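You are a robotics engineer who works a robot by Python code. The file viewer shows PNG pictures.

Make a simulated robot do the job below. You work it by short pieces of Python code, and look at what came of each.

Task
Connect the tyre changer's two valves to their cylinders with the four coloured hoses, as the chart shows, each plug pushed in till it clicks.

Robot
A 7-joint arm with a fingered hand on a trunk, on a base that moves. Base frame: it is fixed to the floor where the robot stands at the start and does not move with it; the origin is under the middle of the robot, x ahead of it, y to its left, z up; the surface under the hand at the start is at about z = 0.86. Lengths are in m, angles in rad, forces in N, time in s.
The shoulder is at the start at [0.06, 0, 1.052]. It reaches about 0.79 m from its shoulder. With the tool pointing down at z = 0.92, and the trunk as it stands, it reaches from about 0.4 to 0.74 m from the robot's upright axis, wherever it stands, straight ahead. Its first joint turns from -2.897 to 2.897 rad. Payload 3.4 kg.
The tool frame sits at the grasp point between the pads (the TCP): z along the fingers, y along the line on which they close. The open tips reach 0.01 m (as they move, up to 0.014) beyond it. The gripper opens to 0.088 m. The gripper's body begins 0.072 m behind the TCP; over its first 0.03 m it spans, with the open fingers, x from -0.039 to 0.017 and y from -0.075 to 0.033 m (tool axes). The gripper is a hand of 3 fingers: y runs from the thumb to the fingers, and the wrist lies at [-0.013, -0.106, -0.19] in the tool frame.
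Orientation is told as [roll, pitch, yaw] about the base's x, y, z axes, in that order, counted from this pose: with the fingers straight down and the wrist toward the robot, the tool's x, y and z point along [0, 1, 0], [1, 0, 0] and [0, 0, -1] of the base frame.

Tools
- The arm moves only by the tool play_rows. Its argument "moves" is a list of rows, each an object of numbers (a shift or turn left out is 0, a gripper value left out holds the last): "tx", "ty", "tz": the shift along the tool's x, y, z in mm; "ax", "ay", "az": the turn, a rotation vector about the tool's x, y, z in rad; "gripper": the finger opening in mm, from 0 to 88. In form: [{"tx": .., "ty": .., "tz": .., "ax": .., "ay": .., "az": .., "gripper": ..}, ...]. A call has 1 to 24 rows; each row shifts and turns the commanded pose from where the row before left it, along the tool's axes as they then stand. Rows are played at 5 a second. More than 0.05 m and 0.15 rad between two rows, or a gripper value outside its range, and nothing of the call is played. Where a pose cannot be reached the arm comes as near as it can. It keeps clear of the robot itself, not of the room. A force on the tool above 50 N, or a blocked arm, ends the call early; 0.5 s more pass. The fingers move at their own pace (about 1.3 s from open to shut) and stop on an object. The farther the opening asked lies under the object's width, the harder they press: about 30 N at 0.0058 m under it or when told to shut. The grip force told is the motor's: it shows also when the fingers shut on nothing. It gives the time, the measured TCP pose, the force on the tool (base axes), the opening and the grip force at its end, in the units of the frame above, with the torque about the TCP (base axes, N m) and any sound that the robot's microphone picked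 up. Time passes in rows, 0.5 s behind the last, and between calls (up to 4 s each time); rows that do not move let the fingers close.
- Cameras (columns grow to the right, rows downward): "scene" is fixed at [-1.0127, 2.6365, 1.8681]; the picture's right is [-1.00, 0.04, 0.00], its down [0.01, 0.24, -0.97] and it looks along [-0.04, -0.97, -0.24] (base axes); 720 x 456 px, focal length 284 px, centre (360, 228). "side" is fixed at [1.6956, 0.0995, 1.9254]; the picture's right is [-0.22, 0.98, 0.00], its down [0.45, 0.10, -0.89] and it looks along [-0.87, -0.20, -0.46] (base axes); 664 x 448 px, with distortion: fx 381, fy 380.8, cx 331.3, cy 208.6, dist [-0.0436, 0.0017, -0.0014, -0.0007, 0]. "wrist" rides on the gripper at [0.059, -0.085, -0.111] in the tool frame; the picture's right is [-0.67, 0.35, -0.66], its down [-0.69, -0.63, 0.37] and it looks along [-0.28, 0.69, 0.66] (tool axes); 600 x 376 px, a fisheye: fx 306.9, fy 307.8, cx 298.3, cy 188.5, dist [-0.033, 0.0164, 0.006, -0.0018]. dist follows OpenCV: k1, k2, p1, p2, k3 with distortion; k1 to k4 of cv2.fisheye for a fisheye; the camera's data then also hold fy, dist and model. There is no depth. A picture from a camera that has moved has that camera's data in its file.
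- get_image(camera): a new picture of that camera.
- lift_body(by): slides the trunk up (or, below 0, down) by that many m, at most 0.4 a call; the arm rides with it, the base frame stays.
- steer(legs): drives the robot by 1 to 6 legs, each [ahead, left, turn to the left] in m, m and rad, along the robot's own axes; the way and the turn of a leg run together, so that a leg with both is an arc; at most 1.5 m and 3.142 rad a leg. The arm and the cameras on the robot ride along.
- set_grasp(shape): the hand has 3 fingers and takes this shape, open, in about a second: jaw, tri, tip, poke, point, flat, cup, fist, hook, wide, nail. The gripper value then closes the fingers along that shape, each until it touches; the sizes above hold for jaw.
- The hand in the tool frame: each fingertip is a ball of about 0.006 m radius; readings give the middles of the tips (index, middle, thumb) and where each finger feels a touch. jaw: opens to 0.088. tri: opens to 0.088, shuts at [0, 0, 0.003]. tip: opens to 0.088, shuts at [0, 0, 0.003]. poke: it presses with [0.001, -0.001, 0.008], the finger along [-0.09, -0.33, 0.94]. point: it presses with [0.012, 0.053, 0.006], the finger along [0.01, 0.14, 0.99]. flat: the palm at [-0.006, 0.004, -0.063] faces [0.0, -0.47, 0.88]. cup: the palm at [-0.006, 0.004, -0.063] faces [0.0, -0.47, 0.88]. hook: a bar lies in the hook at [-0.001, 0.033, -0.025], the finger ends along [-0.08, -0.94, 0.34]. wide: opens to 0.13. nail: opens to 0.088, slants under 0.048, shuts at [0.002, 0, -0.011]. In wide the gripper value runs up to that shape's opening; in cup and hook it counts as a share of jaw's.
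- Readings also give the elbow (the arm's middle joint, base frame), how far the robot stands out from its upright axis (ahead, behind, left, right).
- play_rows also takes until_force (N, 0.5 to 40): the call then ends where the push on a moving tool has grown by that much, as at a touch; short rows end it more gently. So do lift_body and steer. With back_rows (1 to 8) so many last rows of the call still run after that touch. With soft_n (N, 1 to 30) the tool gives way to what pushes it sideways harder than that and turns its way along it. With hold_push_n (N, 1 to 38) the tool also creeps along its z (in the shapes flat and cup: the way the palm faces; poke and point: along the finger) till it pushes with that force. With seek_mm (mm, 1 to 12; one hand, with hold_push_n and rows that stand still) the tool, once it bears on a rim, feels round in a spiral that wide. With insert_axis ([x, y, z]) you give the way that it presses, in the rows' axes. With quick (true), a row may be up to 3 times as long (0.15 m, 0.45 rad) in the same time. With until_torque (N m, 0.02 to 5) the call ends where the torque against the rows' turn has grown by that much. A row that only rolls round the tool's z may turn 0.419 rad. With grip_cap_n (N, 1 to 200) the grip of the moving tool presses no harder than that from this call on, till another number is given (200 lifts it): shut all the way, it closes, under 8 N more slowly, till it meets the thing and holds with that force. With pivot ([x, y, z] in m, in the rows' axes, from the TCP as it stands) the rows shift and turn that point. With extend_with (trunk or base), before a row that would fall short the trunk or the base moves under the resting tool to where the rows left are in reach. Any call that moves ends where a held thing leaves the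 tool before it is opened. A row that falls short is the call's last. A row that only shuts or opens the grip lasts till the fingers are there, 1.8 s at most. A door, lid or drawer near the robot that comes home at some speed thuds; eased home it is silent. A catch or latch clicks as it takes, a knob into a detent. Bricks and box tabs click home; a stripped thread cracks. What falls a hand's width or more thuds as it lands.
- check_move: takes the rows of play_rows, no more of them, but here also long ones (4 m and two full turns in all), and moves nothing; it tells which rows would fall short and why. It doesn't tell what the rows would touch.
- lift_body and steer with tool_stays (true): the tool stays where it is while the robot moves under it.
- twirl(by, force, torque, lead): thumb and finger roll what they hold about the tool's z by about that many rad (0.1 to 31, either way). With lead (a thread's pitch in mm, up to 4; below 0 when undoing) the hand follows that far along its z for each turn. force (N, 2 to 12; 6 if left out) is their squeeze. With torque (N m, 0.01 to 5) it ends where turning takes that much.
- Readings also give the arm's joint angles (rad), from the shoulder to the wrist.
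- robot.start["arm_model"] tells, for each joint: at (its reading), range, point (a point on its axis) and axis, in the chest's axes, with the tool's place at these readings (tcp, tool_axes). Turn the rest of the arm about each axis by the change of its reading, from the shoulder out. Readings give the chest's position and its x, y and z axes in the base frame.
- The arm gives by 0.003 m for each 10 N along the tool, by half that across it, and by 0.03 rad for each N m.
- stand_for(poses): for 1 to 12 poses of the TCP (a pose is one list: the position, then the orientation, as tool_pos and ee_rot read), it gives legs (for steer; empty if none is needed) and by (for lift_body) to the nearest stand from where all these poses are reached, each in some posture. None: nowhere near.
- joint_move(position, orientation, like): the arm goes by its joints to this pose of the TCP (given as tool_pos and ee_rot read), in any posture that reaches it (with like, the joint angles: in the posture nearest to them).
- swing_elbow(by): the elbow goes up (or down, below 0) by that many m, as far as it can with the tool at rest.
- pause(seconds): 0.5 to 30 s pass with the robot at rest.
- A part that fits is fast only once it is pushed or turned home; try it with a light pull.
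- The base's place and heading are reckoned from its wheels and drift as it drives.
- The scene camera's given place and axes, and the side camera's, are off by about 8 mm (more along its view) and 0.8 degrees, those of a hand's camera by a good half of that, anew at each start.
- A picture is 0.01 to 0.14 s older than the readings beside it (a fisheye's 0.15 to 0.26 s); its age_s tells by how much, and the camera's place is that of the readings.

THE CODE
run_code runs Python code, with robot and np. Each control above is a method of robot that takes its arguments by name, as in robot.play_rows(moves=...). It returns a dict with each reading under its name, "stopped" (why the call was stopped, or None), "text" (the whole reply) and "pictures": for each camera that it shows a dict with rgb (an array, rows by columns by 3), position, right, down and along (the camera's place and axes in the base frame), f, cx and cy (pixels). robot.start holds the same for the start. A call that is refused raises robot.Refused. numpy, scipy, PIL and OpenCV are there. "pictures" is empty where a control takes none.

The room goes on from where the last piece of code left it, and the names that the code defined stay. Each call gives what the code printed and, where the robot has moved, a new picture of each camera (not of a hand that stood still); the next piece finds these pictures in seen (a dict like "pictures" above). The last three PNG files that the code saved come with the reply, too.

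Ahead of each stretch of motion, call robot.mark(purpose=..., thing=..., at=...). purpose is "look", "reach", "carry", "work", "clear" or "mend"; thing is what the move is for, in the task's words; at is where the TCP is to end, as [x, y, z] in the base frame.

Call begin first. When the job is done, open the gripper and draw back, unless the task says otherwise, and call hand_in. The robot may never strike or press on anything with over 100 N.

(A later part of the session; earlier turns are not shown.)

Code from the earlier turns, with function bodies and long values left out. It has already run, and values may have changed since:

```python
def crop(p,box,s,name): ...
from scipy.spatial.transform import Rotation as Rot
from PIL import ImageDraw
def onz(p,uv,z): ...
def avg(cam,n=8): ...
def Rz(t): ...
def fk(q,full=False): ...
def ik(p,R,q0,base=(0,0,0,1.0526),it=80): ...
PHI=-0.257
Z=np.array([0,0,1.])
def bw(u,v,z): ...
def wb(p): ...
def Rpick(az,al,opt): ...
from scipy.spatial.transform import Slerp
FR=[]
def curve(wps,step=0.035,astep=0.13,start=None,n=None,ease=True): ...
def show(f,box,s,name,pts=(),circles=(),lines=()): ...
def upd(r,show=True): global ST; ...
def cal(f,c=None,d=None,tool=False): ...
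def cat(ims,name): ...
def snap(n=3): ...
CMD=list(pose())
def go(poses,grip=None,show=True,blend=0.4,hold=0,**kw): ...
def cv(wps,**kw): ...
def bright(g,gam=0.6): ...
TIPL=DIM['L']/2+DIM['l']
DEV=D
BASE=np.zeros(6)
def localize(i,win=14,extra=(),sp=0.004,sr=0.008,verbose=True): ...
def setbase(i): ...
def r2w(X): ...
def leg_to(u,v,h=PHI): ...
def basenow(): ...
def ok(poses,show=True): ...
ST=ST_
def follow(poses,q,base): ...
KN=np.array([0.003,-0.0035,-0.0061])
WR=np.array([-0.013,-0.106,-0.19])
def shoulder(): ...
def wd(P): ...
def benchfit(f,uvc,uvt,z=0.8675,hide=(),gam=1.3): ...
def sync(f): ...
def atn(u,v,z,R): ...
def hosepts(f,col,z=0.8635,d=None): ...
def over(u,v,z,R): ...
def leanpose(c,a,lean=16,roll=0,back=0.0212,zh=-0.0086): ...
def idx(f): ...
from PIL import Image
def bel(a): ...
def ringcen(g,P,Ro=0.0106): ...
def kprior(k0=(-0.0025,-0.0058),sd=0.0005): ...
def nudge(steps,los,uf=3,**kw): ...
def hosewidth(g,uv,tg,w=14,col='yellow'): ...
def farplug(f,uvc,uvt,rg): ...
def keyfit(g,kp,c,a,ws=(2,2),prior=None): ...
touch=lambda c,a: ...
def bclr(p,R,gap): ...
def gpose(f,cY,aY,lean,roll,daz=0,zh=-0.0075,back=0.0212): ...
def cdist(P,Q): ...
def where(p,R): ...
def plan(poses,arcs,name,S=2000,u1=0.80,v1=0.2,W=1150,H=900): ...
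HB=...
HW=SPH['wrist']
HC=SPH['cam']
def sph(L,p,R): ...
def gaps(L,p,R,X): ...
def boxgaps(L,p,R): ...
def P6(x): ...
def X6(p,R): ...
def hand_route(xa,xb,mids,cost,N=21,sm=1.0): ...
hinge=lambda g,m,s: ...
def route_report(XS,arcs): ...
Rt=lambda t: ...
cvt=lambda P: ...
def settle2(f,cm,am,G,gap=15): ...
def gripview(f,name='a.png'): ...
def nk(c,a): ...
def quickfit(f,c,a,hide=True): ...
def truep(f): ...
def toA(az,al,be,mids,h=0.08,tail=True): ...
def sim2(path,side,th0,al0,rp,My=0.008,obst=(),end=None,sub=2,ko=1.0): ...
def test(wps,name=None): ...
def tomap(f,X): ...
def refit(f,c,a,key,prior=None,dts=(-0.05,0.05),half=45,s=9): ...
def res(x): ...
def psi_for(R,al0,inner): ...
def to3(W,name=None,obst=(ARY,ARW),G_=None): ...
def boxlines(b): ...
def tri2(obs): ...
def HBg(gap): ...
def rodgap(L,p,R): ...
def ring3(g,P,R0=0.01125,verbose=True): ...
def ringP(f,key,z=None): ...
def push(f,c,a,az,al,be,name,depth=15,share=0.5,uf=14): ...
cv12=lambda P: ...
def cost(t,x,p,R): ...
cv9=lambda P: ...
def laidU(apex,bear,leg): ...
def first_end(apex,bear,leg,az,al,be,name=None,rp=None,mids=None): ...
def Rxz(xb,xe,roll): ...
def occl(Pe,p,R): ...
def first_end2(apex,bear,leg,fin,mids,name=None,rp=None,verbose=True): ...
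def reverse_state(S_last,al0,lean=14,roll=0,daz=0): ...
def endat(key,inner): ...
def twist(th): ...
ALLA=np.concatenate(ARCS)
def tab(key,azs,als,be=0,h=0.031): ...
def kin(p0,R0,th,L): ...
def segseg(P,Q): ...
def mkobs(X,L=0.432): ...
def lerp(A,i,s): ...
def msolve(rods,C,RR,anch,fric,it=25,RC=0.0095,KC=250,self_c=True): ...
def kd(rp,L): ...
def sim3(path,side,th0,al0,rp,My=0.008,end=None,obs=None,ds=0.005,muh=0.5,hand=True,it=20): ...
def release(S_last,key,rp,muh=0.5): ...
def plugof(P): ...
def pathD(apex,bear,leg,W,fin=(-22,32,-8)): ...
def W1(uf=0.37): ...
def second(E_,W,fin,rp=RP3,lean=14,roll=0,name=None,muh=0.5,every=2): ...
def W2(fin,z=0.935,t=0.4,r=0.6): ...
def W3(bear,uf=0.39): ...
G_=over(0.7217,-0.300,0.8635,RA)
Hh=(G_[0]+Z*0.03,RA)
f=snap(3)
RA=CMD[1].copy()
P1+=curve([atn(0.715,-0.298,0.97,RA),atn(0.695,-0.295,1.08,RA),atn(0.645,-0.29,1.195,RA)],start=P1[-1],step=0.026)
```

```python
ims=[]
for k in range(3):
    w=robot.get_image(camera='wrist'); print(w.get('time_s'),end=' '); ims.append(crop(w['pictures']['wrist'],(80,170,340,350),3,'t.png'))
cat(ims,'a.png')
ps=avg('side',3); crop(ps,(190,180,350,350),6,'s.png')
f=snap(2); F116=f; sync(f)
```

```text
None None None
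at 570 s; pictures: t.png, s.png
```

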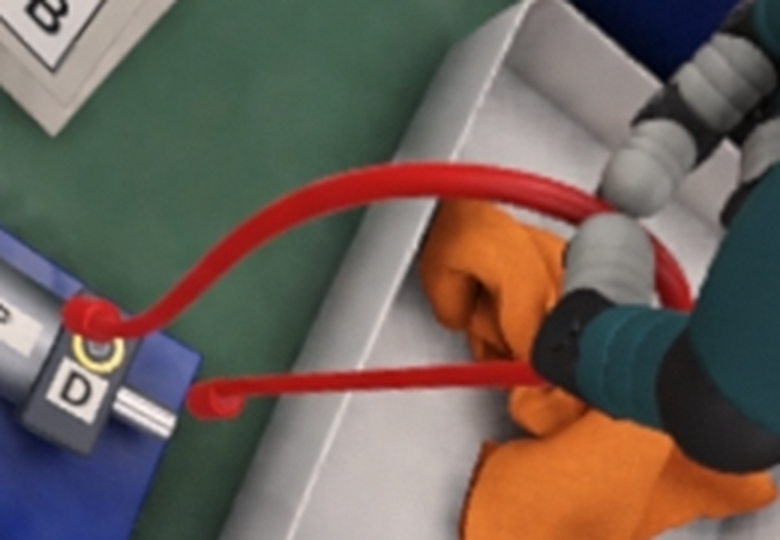

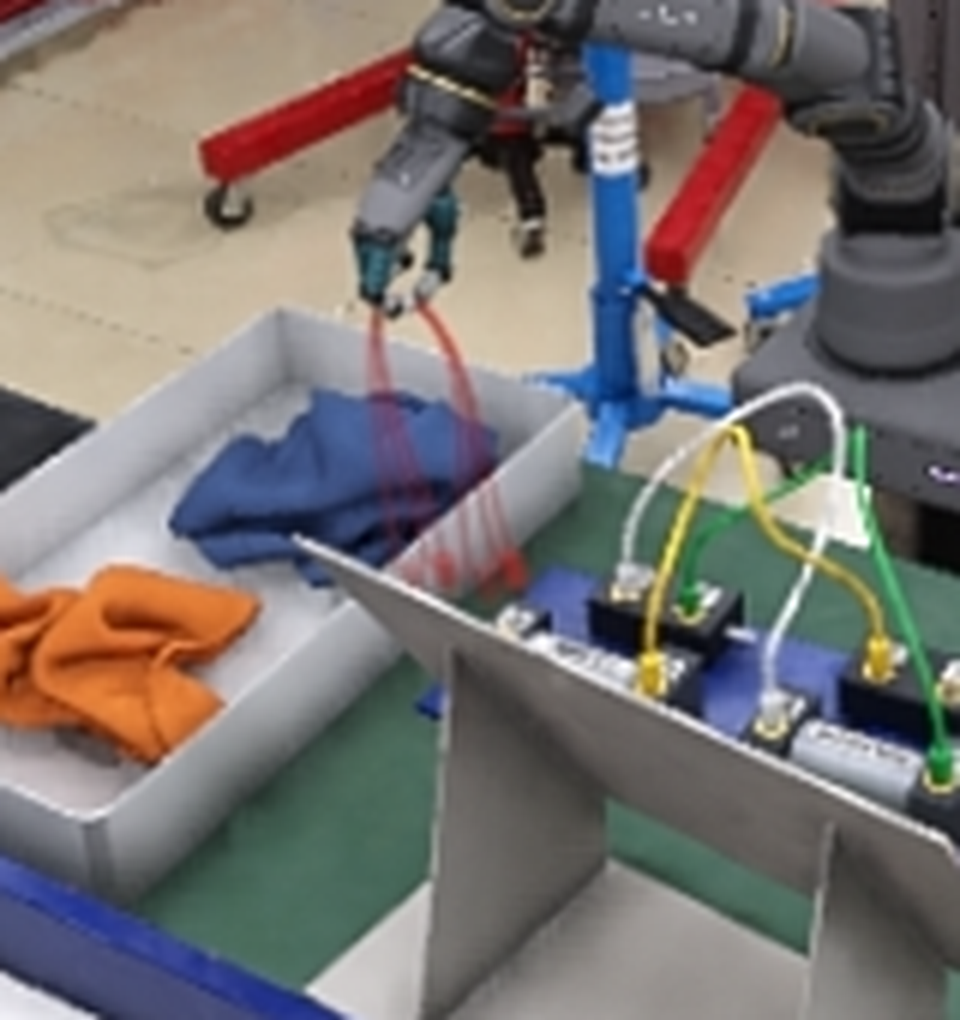

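```python
RB=Rpick(PHI-BASE[5]+np.radians(88),np.radians(0),2)
P1=cv([atn(0.52,-0.295,1.195,CMD[1]),atn(0.44,-0.275,1.19,RB),atn(0.418,-0.22,1.18,RB)],step=0.019)
print(len(P1),ok(P1),wd(P1))
RC_=Rpick(PHI-BASE[5]+np.radians(100),0,2)
dB=bw(-0.04,0.44,0); sh=shoulder()+dB
for q in ((0.60,0.335,1.13),(0.425,0.25,0.866)):
    p,R=atn(*q,RC_); w=wb(p+R@WR-sh); print(np.round(w,3),np.linalg.norm(w))
if ok(P1):
    robot.mark(purpose='carry',thing='red hose',at=[float(x) for x in atn(0.425,0.25,0.866,RC_)[0]])
    r=go(P1,grip=0)
    w=snap(1); crop(w,(60,130,380,376),3,'a.png')
```

```text
16 True [543, 530, 516, 503, 490, 477, 464, 452, 440, 428, 416, 404, 395, 387, 380, 377]
[0.441 0.081 0.262] 0.5193357141264955
[ 0.265 -0.003 -0.002] 0.2653410024312108
time_s: 579.1
contact_force: [0.0, -0.8, -0.5]
moment: [0.0, -0.05, 0.0]
finger_gap: 0.0003
grasp_force: 7.4
fingertips: [[0.0026, 0.0059, -0.0097], [-0.0069, -0.0029, -0.0487], [0.0018, -0.0097, -0.0113]]
joint angles: [1.461, -0.874, 0.67, 1.955, -2.183, -1.408, 2.426]
elbow: [0.0873, -0.0662, 1.2388]
at [ 0.3472 -0.325   1.1769] off mm [ 0.1 -0.5  3. ] rot [ 0.001  0.    -0.007]
at 580 s; pictures: scene, wrist, side, a.png
```

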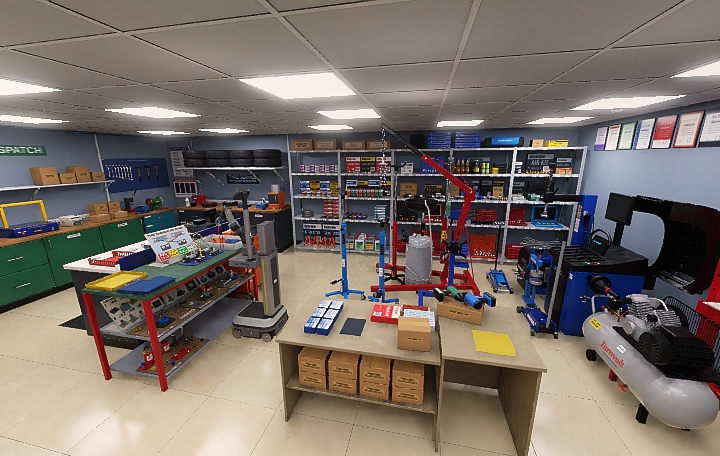

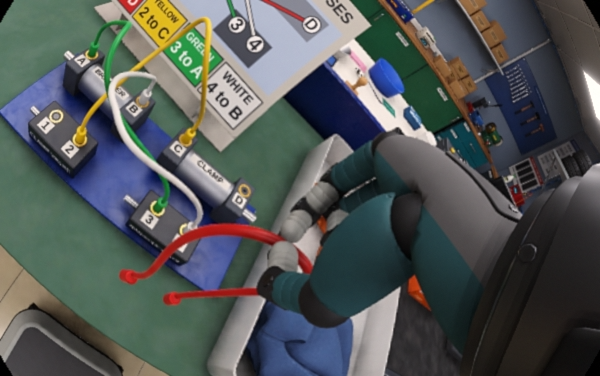

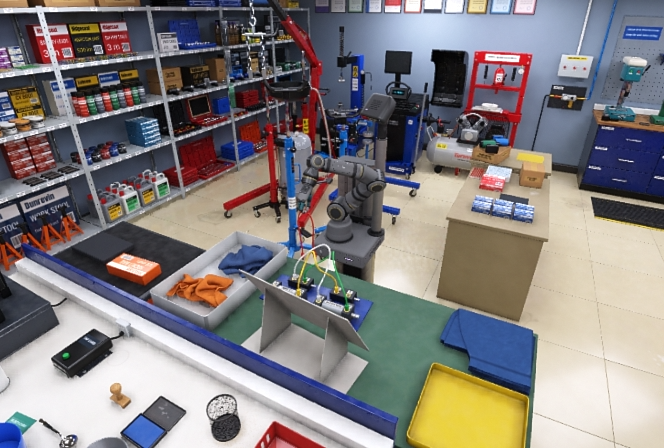

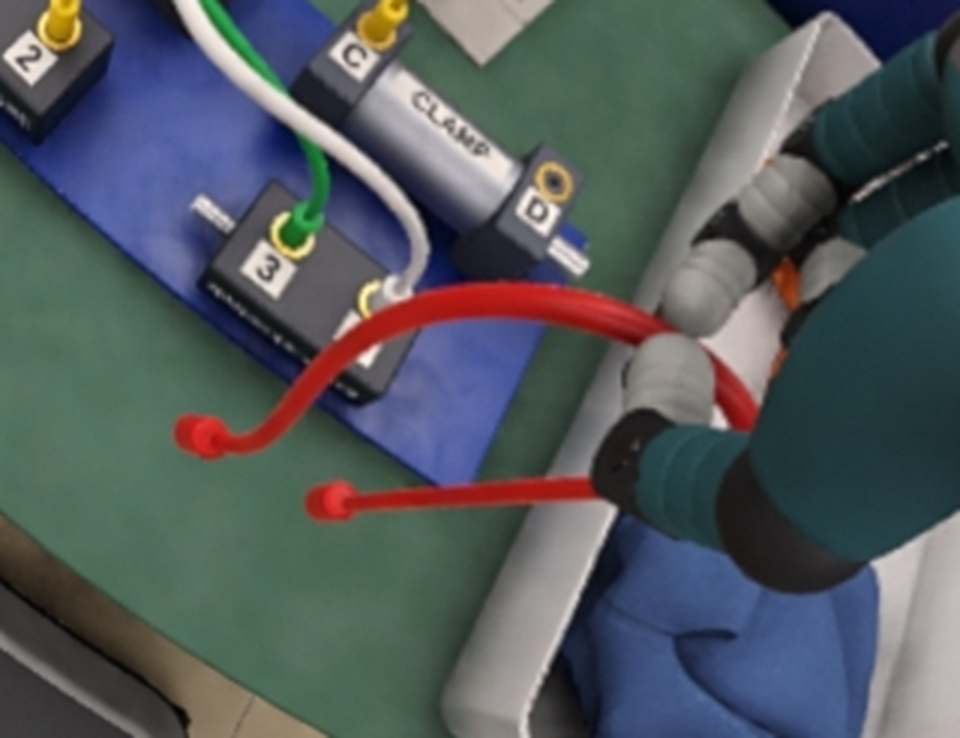

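```python
r=upd(robot.steer(legs=[leg_to(0.0,0.22)]))
f=snap(2); sync(f); d=localize(idx(f)); F117=f; where(*CMD); print(wb(r2w(shoulder())))
```

```text
time_s: 584.4
tool_pos: [0.4212, 0.1106, 1.1759]
ee_rot: [0.002, 0.001, -0.322]
contact_force: [-0.2, 0.4, 0.0]
moment: [0.01, -0.04, 0.01]
finger_gap: 0.0003
grasp_force: 7.8
fingertips: [[0.0026, 0.0059, -0.0097], [-0.0069, -0.0029, -0.0487], [0.0018, -0.0097, -0.0113]]
joint angles: [1.464, -0.871, 0.674, 1.955, -2.183, -1.405, 2.423]
elbow: [0.1647, 0.3755, 1.239]
robot x, y, heading: [0.0599, 0.2108, -0.27]
chest position: [0.0585, 0.2135, 1.051]
settled by [-0.1 -0.3  0. ]
localized 131 inl 130 med px 0.13 dev [ 1.3  1.5 -0.5  0.3 -0.   2.1] sd [0.9 1.4 0.7 1.7 1.5 3.1] extra []
nail [0.376 0.22  1.183]; idx1 [0.4   0.219 1.199]; idx2 [0.41  0.22  1.222]; knuck [0.401 0.213 1.252]; body [0.369 0.207 1.264]; thumb [0.35  0.221 1.207]; wr0 [0.299 0.209 1.322]; wrist [0.273 0.21  1.367]; cam [0.291 0.282 1.297]; camb [0.275 0.283 1.319]; 
[0.06505575 0.2188131  1.051     ]
at 585 s; pictures: scene, wrist, side
```

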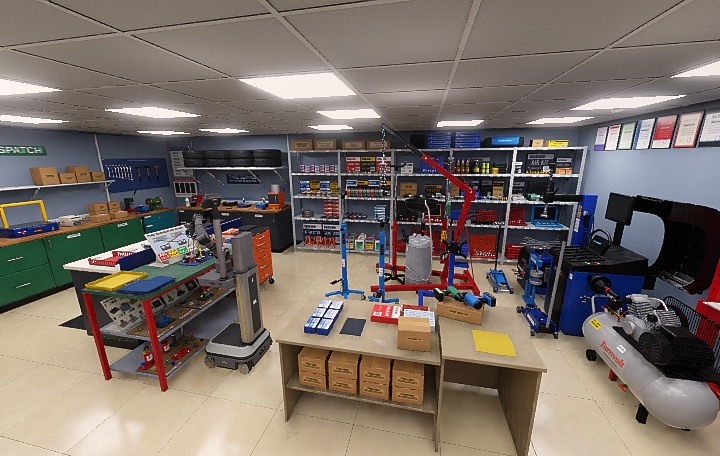

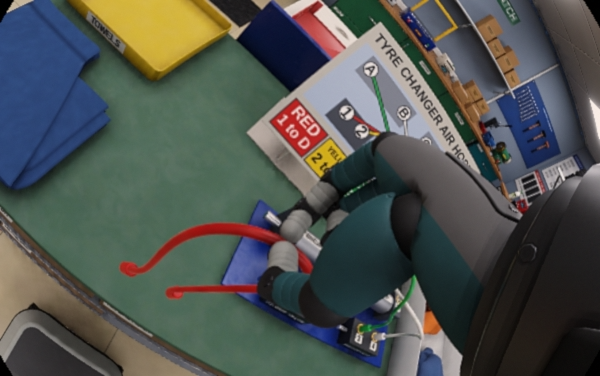

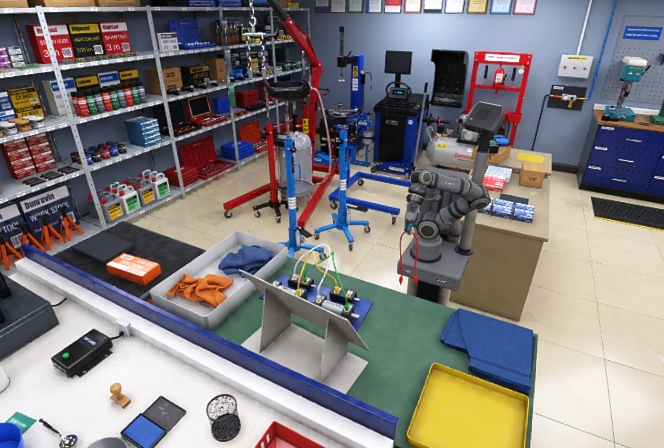

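```python
setbase(idx(f))
RC_=Rpick(PHI-BASE[5]+np.radians(102),0,2)
P1=cv([atn(0.50,0.275,1.165,RC_),atn(0.60,0.32,1.122,RC_)],step=0.026)
P2=curve([atn(0.575,0.31,1.08,RC_),atn(0.50,0.28,0.99,RC_),atn(0.44,0.256,0.905,RC_),atn(0.425,0.25,0.868,RC_)],start=P1[-1],step=0.026)
print(len(P1),len(P2),ok(P1+P2),wd(P1+P2))
if ok(P1+P2):
    r=go(P1+P2,grip=0)
    f=snap(2); F118=f; localize(idx(f)); where(*CMD)
    ps=avg('side',3); crop(ps,(330,260,500,400),6,'s.png')
```

```text
11 14 True [384, 397, 410, 423, 437, 452, 466, 478, 491, 504, 510, 500, 479, 457, 435, 413, 391, 370, 349, 329, 310, 293, 278, 267, 262]
time_s: 596.6
contact_force: [0.5, 0.2, 0.8]
moment: [0.0, 0.0, 0.0]
finger_gap: 0.0003
grasp_force: 7.6
fingertips: [[0.0026, 0.0059, -0.0097], [-0.0069, -0.0029, -0.0487], [0.0018, -0.0097, -0.0113]]
joint angles: [1.904, -0.635, 1.827, 2.435, -1.203, -0.663, 1.356]
elbow: [0.2336, 0.3098, 1.2576]
at [0.4788 0.1286 0.8607] off mm [ 2.1 -0.3 -1.2] rot [ 0.001 -0.003 -0.002]
localized 285 inl 283 med px 0.12 dev [1.1 3.1 0.3 2.4 1.1 5. ] sd [0.6 0.5 0.5 1.  1.1 1.9] extra []
nail [0.426 0.25  0.868]; idx1 [0.449 0.255 0.883]; idx2 [0.458 0.258 0.906]; knuck [0.452 0.249 0.936]; body [0.422 0.235 0.948]; thumb [0.4   0.244 0.891]; wr0 [0.354 0.218 1.006]; wrist [0.329 0.213 1.051]; cam [0.327 0.287 0.981]; camb [0.312 0.284 1.003];
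at 597 s; pictures: scene, wrist, side, s.png
```

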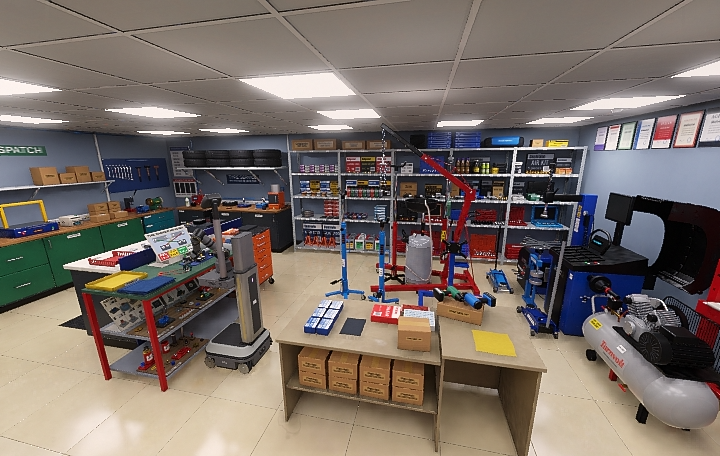

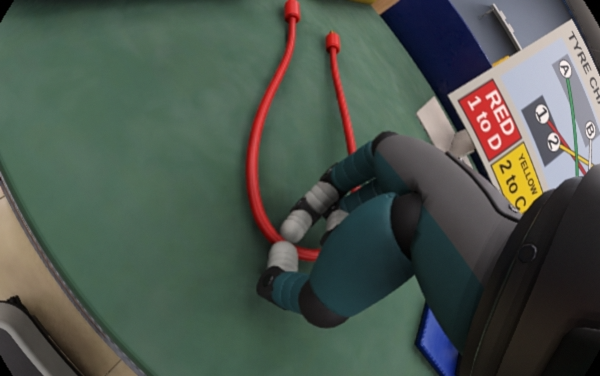

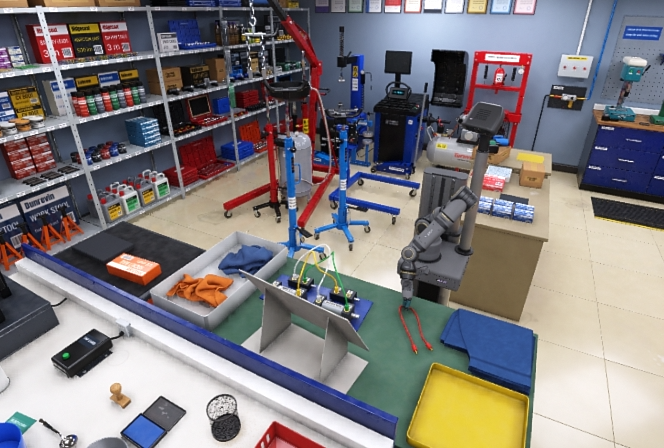

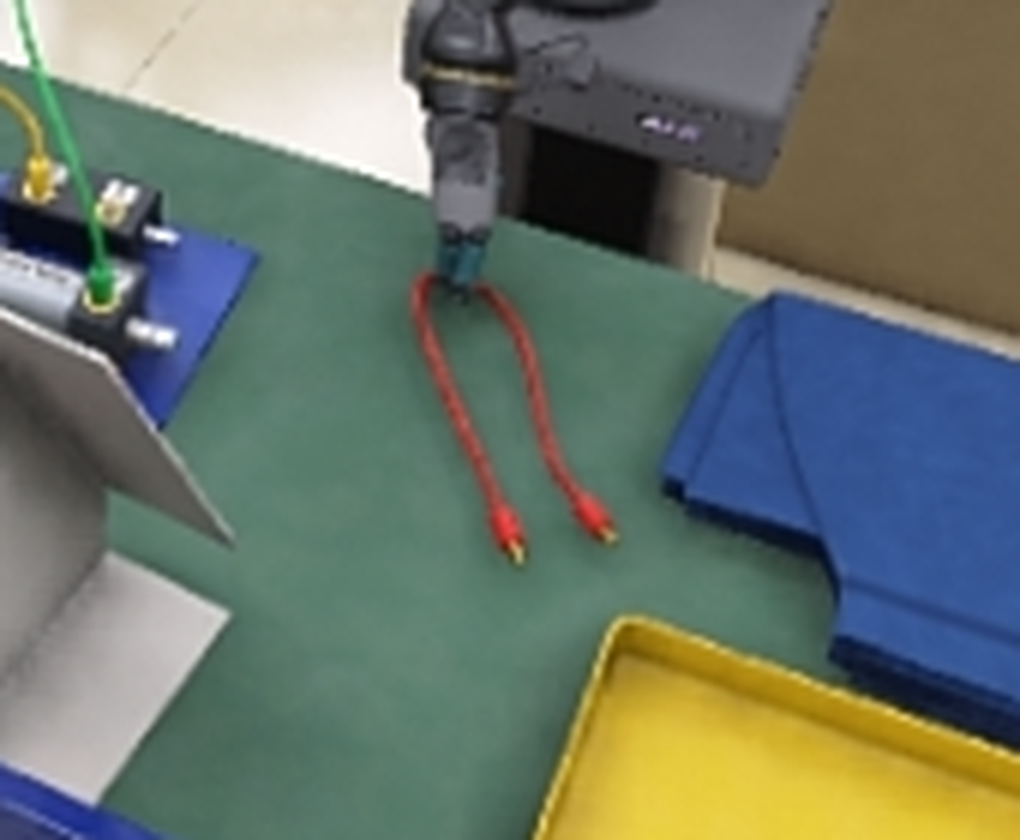

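```python
setbase(idx(f)); crop(f,(270,0,360,70),10,'a.png')
cR,aR=benchfit(f,(333.5,43),(331.5,30))
g=cal(f); print(np.round(wb(r2w(onz(g,(291.5,11),0.8675))),3))
H=hosepts(f,'red',d=DEV[idx(f)]); H=H[(H[:,0]>0.38)&(H[:,0]<0.66)&(H[:,1]>0.18)&(H[:,1]<0.45)]
im=Image.new('RGB',(900,900),'white'); d_=ImageDraw.Draw(im)
for q in H: d_.point(((0.45-q[1])*3000,(0.68-q[0])*3000),fill='red')
for k in np.arange(0.15,0.46,0.05): d_.line([((0.45-k)*3000,0),((0.45-k)*3000,900)],fill='grey'); d_.text(((0.45-k)*3000+3,3),'%.2f'%k,fill='black')
for k in np.arange(0.4,0.68,0.05): d_.line([(0,(0.68-k)*3000),(900,(0.68-k)*3000)],fill='grey'); d_.text((3,(0.68-k)*3000+3),'%.2f'%k,fill='black')
im.save('b.png')
```

```text
fit n [57] rms px 0.34 sd mm/mrad [1.1 0.1 0.4 8.8 9.2]
plug [0.6246 0.3423 0.8687] bearing 33.7 el 0.6 rms 2.6
[0.598 0.387 0.868]
at 597 s; pictures: a.png, b.png
```

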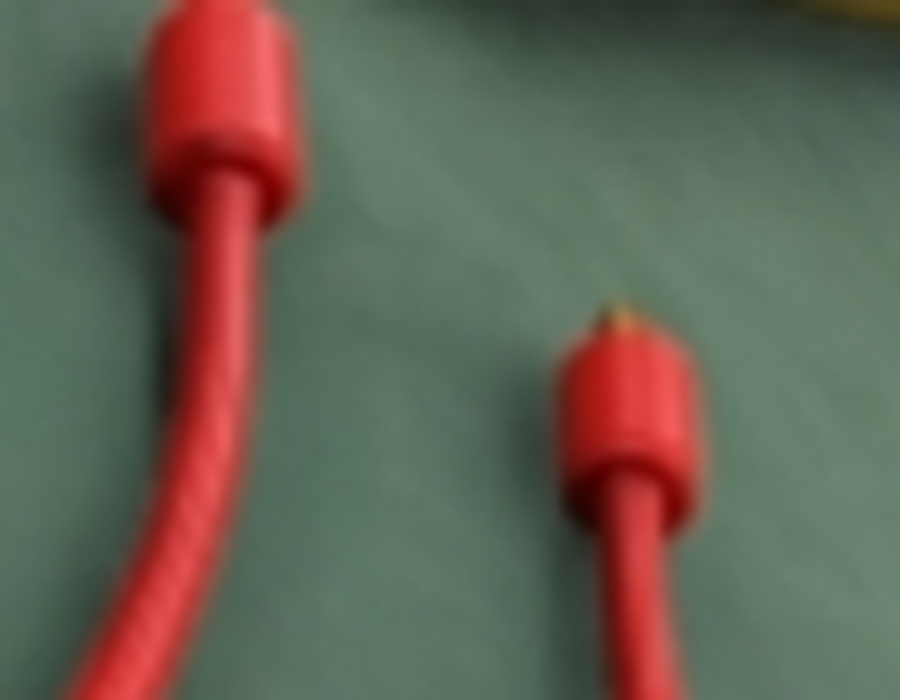

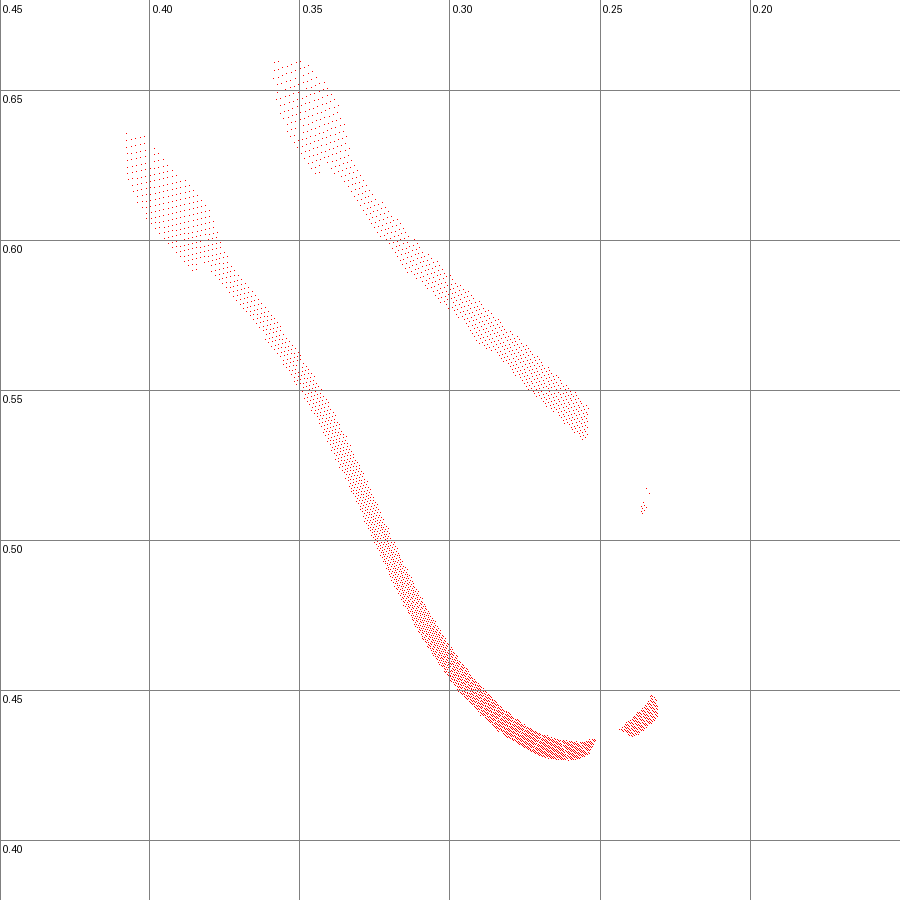

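```python
sync(f); Gt=leanpose(cR,aR,12,0,back=0.0206,zh=-0.0073); Hh=(Gt[0]-Gt[1][:,2]*0.03,Gt[1]); s_=Slerp([0,1],Rot.from_matrix([CMD[1],Gt[1]]))
P0=[(CMD[0]-Z*0.001,CMD[1]),(CMD[0]+Z*0.001,CMD[1]),(CMD[0]+Z*0.008,CMD[1])]
P1=curve([atn(0.445,0.258,0.905,s_(0.12).as_matrix()),atn(0.53,0.30,0.92,s_(0.65).as_matrix()),Hh],start=P0[-1],step=0.034,astep=0.14)
print(len(P1),ok(P0+P1+[Gt]),wd(P1))
if ok(P0+P1+[Gt]):
    robot.mark(purpose='clear',thing='red hose',at=[float(x) for x in P0[-1][0]])
    r=go(P0[:1],grip=15,show=False)
    robot.mark(purpose='reach',thing='red hose plug',at=[float(x) for x in Gt[0]])
    r=go(P0[1:]+P1,hold=1)
    f=snap(3); F119=f; d=localize(idx(f)); show(bright(cal(f),0.8),(170,130,370,330),5,'a.png',pts=[cR,cR+aR*TIPL])
```

```text
would fall short: row 10, 11, 12, 13 (row 10: joint 7 at its end (1 is at the shoulder); short by 0.019 m and 0.122 rad; another posture of the arm reaches the last pose; with extend_with the robot looks for a place from which the rows are in reach)
10 False [269, 283, 298, 315, 335, 358, 384, 414, 446, 463]
would fall short: row 10, 11, 12, 13 (row 10: joint 7 at its end (1 is at the shoulder); short by 0.019 m and 0.122 rad; another posture of the arm reaches the last pose; with extend_with the robot looks for a place from which the rows are in reach)
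at 597 s; pictures: scene, wrist, side
```

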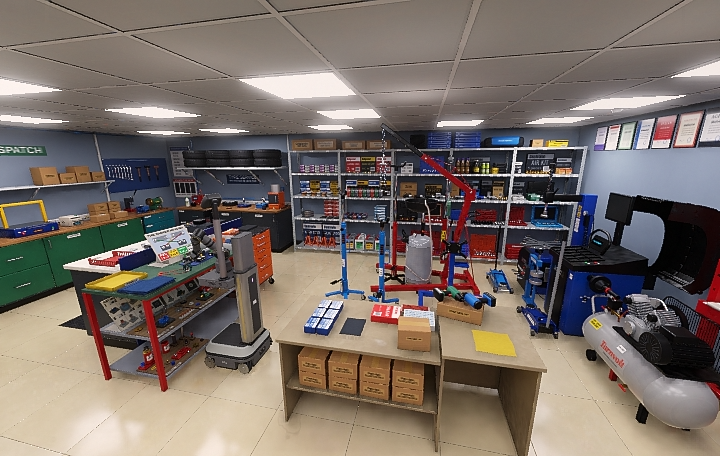

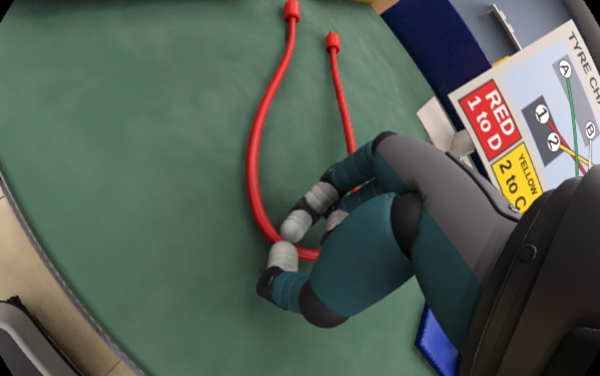

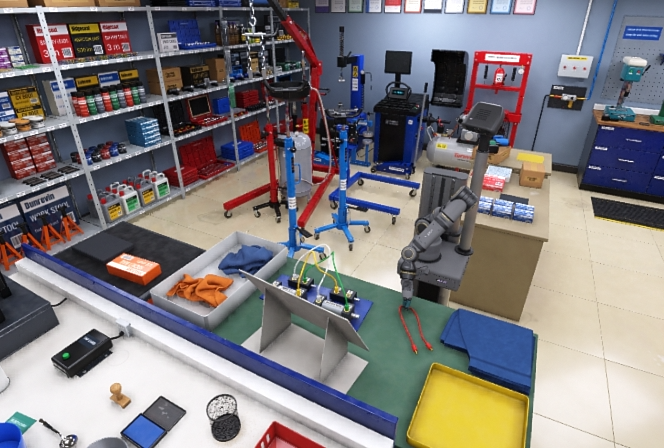

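```python
import types
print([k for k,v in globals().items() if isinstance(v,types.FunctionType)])
am=robot.start['arm_model']; print(am)
for i in (98,100,109,111,112,128,133,134,154,159,172,174,176,180,192,194,195,len(FR)-1):
    f_=FR[i]; R=f_['tR']; print(i,np.round(wb(f_['tp']+R@KN),2),'x',bel(R[:,0]),'z',bel(R[:,2]),f_['st']['joint angles'],np.round(wb(np.r_[f_['st']['robot x, y, heading'][:2],0]),2)[:2])
```

```text
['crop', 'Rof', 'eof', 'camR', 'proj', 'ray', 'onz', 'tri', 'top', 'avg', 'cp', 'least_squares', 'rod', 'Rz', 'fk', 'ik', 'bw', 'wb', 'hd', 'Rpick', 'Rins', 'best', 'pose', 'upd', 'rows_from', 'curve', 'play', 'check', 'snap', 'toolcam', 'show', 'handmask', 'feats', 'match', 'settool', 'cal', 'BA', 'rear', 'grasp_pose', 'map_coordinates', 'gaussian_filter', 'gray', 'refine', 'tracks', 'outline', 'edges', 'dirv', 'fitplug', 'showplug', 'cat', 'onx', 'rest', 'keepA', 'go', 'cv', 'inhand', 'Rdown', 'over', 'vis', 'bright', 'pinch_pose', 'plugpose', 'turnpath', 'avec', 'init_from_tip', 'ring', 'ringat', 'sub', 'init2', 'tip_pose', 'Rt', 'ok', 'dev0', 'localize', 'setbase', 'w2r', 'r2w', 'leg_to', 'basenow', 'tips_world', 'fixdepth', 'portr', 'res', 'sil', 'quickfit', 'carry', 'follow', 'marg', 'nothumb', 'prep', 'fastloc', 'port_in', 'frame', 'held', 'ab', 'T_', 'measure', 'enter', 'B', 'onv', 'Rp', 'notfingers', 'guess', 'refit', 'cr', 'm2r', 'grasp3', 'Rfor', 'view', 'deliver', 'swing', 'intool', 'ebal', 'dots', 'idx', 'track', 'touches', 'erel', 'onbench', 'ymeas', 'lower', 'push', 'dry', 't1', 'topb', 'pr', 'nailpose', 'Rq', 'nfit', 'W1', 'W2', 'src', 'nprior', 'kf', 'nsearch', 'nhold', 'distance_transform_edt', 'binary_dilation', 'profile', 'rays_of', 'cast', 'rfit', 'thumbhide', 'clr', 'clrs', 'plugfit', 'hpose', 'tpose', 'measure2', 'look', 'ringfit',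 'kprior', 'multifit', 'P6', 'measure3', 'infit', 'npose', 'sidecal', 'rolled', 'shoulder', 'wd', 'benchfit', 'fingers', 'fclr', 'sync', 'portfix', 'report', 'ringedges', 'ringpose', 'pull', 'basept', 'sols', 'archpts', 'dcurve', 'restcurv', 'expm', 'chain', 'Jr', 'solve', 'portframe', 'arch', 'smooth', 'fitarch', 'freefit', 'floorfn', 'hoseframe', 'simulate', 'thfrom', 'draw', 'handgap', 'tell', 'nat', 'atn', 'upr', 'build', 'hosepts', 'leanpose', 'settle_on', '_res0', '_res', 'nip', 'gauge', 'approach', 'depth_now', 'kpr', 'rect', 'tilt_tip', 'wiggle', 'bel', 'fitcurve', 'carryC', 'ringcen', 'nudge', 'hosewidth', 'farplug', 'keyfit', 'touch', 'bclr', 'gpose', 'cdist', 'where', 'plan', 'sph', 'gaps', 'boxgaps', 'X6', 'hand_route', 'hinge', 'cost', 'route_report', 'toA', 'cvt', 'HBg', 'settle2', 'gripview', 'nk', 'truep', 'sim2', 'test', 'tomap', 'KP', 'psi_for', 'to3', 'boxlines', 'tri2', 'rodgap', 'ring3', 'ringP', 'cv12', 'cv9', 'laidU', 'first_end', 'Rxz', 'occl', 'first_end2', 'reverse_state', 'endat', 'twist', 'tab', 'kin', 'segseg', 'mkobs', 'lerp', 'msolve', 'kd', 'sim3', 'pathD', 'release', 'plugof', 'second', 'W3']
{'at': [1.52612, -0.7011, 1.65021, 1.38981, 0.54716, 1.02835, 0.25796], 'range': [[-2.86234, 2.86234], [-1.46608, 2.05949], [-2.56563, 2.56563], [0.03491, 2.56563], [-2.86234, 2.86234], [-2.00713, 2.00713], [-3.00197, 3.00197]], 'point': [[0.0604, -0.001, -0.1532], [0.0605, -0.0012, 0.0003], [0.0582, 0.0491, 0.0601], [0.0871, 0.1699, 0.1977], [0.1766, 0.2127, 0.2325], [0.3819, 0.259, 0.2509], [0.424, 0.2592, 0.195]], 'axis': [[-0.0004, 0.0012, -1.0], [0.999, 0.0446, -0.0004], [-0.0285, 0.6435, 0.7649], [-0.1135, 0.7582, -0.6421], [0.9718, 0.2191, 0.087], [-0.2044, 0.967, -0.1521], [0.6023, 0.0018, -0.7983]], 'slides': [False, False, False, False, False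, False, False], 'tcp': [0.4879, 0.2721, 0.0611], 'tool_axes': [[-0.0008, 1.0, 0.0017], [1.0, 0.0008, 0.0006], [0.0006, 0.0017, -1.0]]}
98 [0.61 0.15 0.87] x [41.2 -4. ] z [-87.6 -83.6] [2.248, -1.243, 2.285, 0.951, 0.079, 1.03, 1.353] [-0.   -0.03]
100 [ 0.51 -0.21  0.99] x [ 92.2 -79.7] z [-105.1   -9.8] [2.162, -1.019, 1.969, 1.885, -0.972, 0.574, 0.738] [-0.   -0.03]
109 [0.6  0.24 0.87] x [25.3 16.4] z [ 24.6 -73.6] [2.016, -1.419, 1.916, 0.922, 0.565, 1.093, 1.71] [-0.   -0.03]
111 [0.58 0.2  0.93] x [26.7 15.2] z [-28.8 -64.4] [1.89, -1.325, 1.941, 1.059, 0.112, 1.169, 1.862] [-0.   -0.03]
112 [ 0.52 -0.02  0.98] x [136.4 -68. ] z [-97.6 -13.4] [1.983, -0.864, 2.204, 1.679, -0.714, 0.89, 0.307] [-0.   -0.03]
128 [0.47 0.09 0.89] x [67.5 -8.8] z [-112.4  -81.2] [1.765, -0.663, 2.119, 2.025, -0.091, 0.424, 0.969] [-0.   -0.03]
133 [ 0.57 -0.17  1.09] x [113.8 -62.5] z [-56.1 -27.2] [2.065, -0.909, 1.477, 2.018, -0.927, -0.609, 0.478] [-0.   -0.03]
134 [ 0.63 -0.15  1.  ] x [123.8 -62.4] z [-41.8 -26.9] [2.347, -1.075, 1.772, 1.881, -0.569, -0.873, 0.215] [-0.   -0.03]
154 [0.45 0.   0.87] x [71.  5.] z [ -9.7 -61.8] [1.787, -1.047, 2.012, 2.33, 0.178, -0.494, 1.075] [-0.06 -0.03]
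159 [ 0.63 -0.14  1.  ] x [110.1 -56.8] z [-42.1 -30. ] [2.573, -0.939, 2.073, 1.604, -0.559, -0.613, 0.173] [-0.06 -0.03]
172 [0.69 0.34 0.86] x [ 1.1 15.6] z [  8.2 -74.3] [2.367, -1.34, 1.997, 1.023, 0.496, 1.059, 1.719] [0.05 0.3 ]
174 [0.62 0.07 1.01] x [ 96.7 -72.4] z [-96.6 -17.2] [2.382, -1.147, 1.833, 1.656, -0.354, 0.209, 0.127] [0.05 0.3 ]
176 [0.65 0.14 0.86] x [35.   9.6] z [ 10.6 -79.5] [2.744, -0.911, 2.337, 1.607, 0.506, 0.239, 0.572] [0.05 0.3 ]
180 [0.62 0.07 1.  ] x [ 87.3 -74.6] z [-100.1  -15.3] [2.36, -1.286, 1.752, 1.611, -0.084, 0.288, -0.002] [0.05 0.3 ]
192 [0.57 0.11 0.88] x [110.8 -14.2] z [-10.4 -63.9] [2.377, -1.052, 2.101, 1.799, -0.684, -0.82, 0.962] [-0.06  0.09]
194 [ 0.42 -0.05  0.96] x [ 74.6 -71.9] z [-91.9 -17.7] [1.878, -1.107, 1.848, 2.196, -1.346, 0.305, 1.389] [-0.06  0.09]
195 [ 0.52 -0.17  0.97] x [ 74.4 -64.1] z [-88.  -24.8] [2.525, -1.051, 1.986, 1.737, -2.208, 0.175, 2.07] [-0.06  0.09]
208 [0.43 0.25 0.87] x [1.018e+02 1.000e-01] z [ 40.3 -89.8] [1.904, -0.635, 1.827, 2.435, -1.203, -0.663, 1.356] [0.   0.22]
at 597 s; pictures: none, as the robot has not moved
```

```python
def fkw(q,base):
    p,R=fk(q); B_=Rz(base[2]); return B_@p+[base[0],base[1],base[3]],B_@R
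base=basenow(); q0=ik(*CMD,np.array(ST['joint angles']),base)[0]
qh,e,el=ik(*Hh,np.array([2.1,-1.0,2.0,1.6,0.0,0.6,1.2]),base); print(np.round(q0,2),np.round(qh,2),e)
for seed in ([2.0,-1.0,2.0,1.5,-0.3,0.6,1.2],[2.3,-0.8,2.3,1.5,0.3,0.6,1.2],[1.9,-1.3,1.8,1.5,0.3,0.6,1.2]):
    print(np.round(ik(*Hh,np.array(seed),base)[0],2))
def jpath(qa,qb,pa,pb,base,n,bump=0.0,mid=None):
    out=[]; t_=np.arange(1,n+1)/n; w=np.ones(n); w[0]=w[-1]=0.5; t_=np.cumsum(w)/w.sum()
    for t in t_:
        p,R=fkw(qa+(qb-qa)*t,base); N=pa+(pb-pa)*t+Z*bump*np.sin(np.pi*t**0.7); out.append((N-R@KN,R))
    return out
P0=[(CMD[0]-Z*0.001,CMD[1]),(CMD[0]+Z*0.001,CMD[1]),(CMD[0]+Z*0.008,CMD[1])]
P1=jpath(q0,qh,P0[-1][0]+CMD[1]@KN,Hh[0]+Hh[1]@KN,base,12,0.035); P1[-1]=Hh
Q=follow(P0+P1,q0,base); print(np.round(Q,2))
for p,R in P1: print(np.round(wb(r2w(p+R@KN)),3),bel(R[:,0]),bel(R[:,2]),int(boxgaps(HB+HC,p,R).min()*1e3))
print(ok(P0+P1+[Gt]))
```

```text
[ 1.87 -0.62  1.81  2.44 -1.2  -0.65  1.36] [ 2.11 -0.95  2.18  1.51  0.22  0.63  1.35] 6.9237031718512944e-06
[ 2.16 -0.91  2.26  1.51  0.09  0.62  1.43]
[ 2.12 -0.95  2.19  1.51  0.2   0.62  1.36]
[ 2.04 -1.07  2.01  1.51  0.5   0.67  1.17]
[[ 1.88 -0.63  1.82  2.44 -1.2  -0.65  1.36]
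 [ 1.87 -0.62  1.81  2.44 -1.21 -0.64  1.36]
 [ 1.84 -0.59  1.77  2.44 -1.26 -0.63  1.39]
 [ 1.73 -0.58  1.71  2.45 -1.21 -0.54  1.42]
 [ 1.6  -0.63  1.66  2.45 -1.04 -0.41  1.43]
 [ 1.53 -0.72  1.68  2.42 -0.89 -0.32  1.48]
 [ 1.52 -0.8   1.72  2.37 -0.77 -0.21  1.55]
 [ 1.54 -0.85  1.77  2.29 -0.69 -0.09  1.63]
 [ 1.59 -0.86  1.85  2.2  -0.63  0.03  1.7 ]
 [ 1.67 -0.85  1.93  2.09 -0.58  0.15  1.75]
 [ 1.78 -0.83  2.03  1.98 -0.52  0.27  1.77]
 [ 1.9  -0.81  2.14  1.86 -0.46  0.38  1.76]
 [ 2.05 -0.8   2.27  1.73 -0.37  0.48  1.73]
 [ 2.21 -0.8   2.4   1.59 -0.27  0.57  1.67]
 [ 2.28 -0.81  2.46  1.51 -0.22  0.63  1.63]]
[0.434 0.255 0.888] [98.6 -1.8] [-25.4 -86.8] 27
[0.45  0.262 0.902] [92.  -4.4] [-27.7 -81.2] 41
[0.466 0.269 0.911] [85.2 -5.4] [-28.2 -76.7] 50
[0.482 0.277 0.916] [78.3 -4.9] [-28.3 -73.3] 55
[0.498 0.284 0.919] [71.6 -3.2] [-27.8 -71.1] 56
[0.514 0.291 0.918] [65.2 -0.7] [-26.6 -70.1] 56
[0.529 0.298 0.917] [59.1  2.4] [-24.3 -70.2] 54
[0.545 0.305 0.913] [53.2  5.5] [-20.2 -71.3] 51
[0.561 0.313 0.909] [47.4  8.4] [-13.  -73.3] 47
[0.577 0.32  0.904] [41.8 10.8] [ -0.4 -75.6] 43
[0.593 0.327 0.899] [36.3 12.3] [ 20.3 -77.3] 38
[0.601 0.33  0.897] [33.7 12.6] [ 33.7 -77.4] 35
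True
at 597 s; pictures: scene, wrist, side
```

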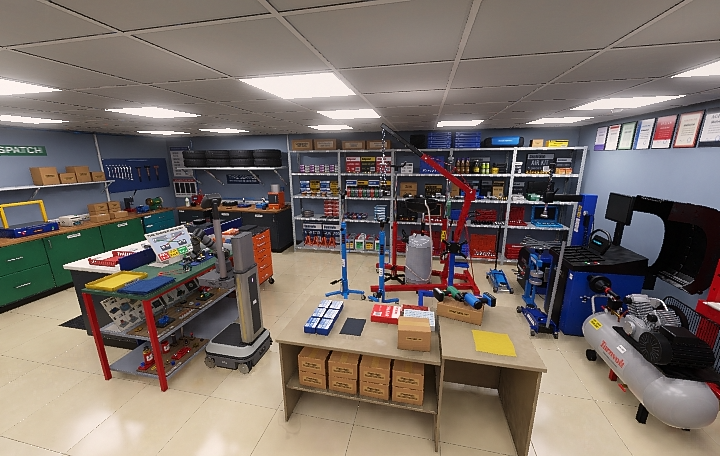

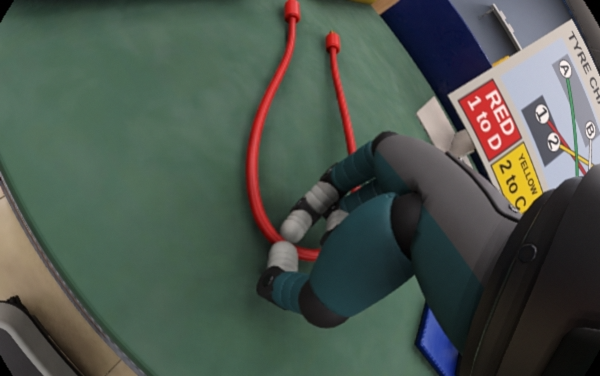

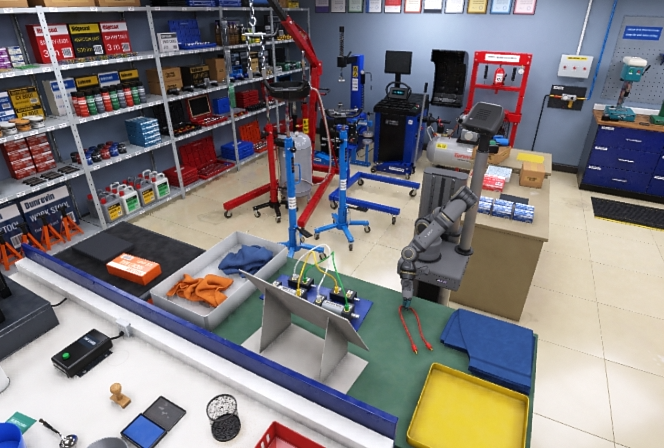

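```python
PP=P0+P1; st=[Rot.from_matrix(a[1].T@b[1]).magnitude() for a,b in zip(PP[:-1],PP[1:])]; print(np.round(st,3))
assert max(st)<0.149
robot.mark(purpose='clear',thing='red hose',at=[float(x) for x in P0[-1][0]])
r=go(P0[:1],grip=15,show=False)
robot.mark(purpose='reach',thing='red hose plug',at=[float(x) for x in Gt[0]])
r=go(P0[1:]+P1,hold=1)
f=snap(3); F119=f; d=localize(idx(f)); show(bright(cal(f),0.8),(170,130,370,330),5,'a.png',pts=[cR,cR+aR*TIPL])
```

```text
[0.    0.    0.077 0.148 0.139 0.132 0.126 0.121 0.119 0.119 0.121 0.125
 0.131 0.068]
at [0.4781 0.1298 0.8592] off mm [-0.7  1.2 -0.6] rot [-0.     0.001  0.001]
time_s: 601.7
contact_force: [-0.2, -0.4, -0.3]
moment: [-0.01, -0.02, -0.01]
finger_gap: 0.0147
grasp_force: 0.1
fingertips: [[0.0024, 0.0134, -0.0098], [-0.0069, -0.0029, -0.0407], [0.0026, -0.0143, -0.0108]]
joint angles: [2.272, -0.836, 2.414, 1.504, -0.131, 0.62, 1.559]
elbow: [0.3014, 0.2981, 1.2048]
at [0.6621 0.1574 0.8897] off mm [-1.6 -1.7 -0.4] rot [0.002 0.006 0.002]
localized 376 inl 353 med px 0.23 dev [ 2.4  4.2  0.4 -1.2  0.4  2.8] sd [0.5 0.6 0.4 0.8 1.4 1.2] extra []
at 602 s; pictures: scene, wrist, side, a.png
```

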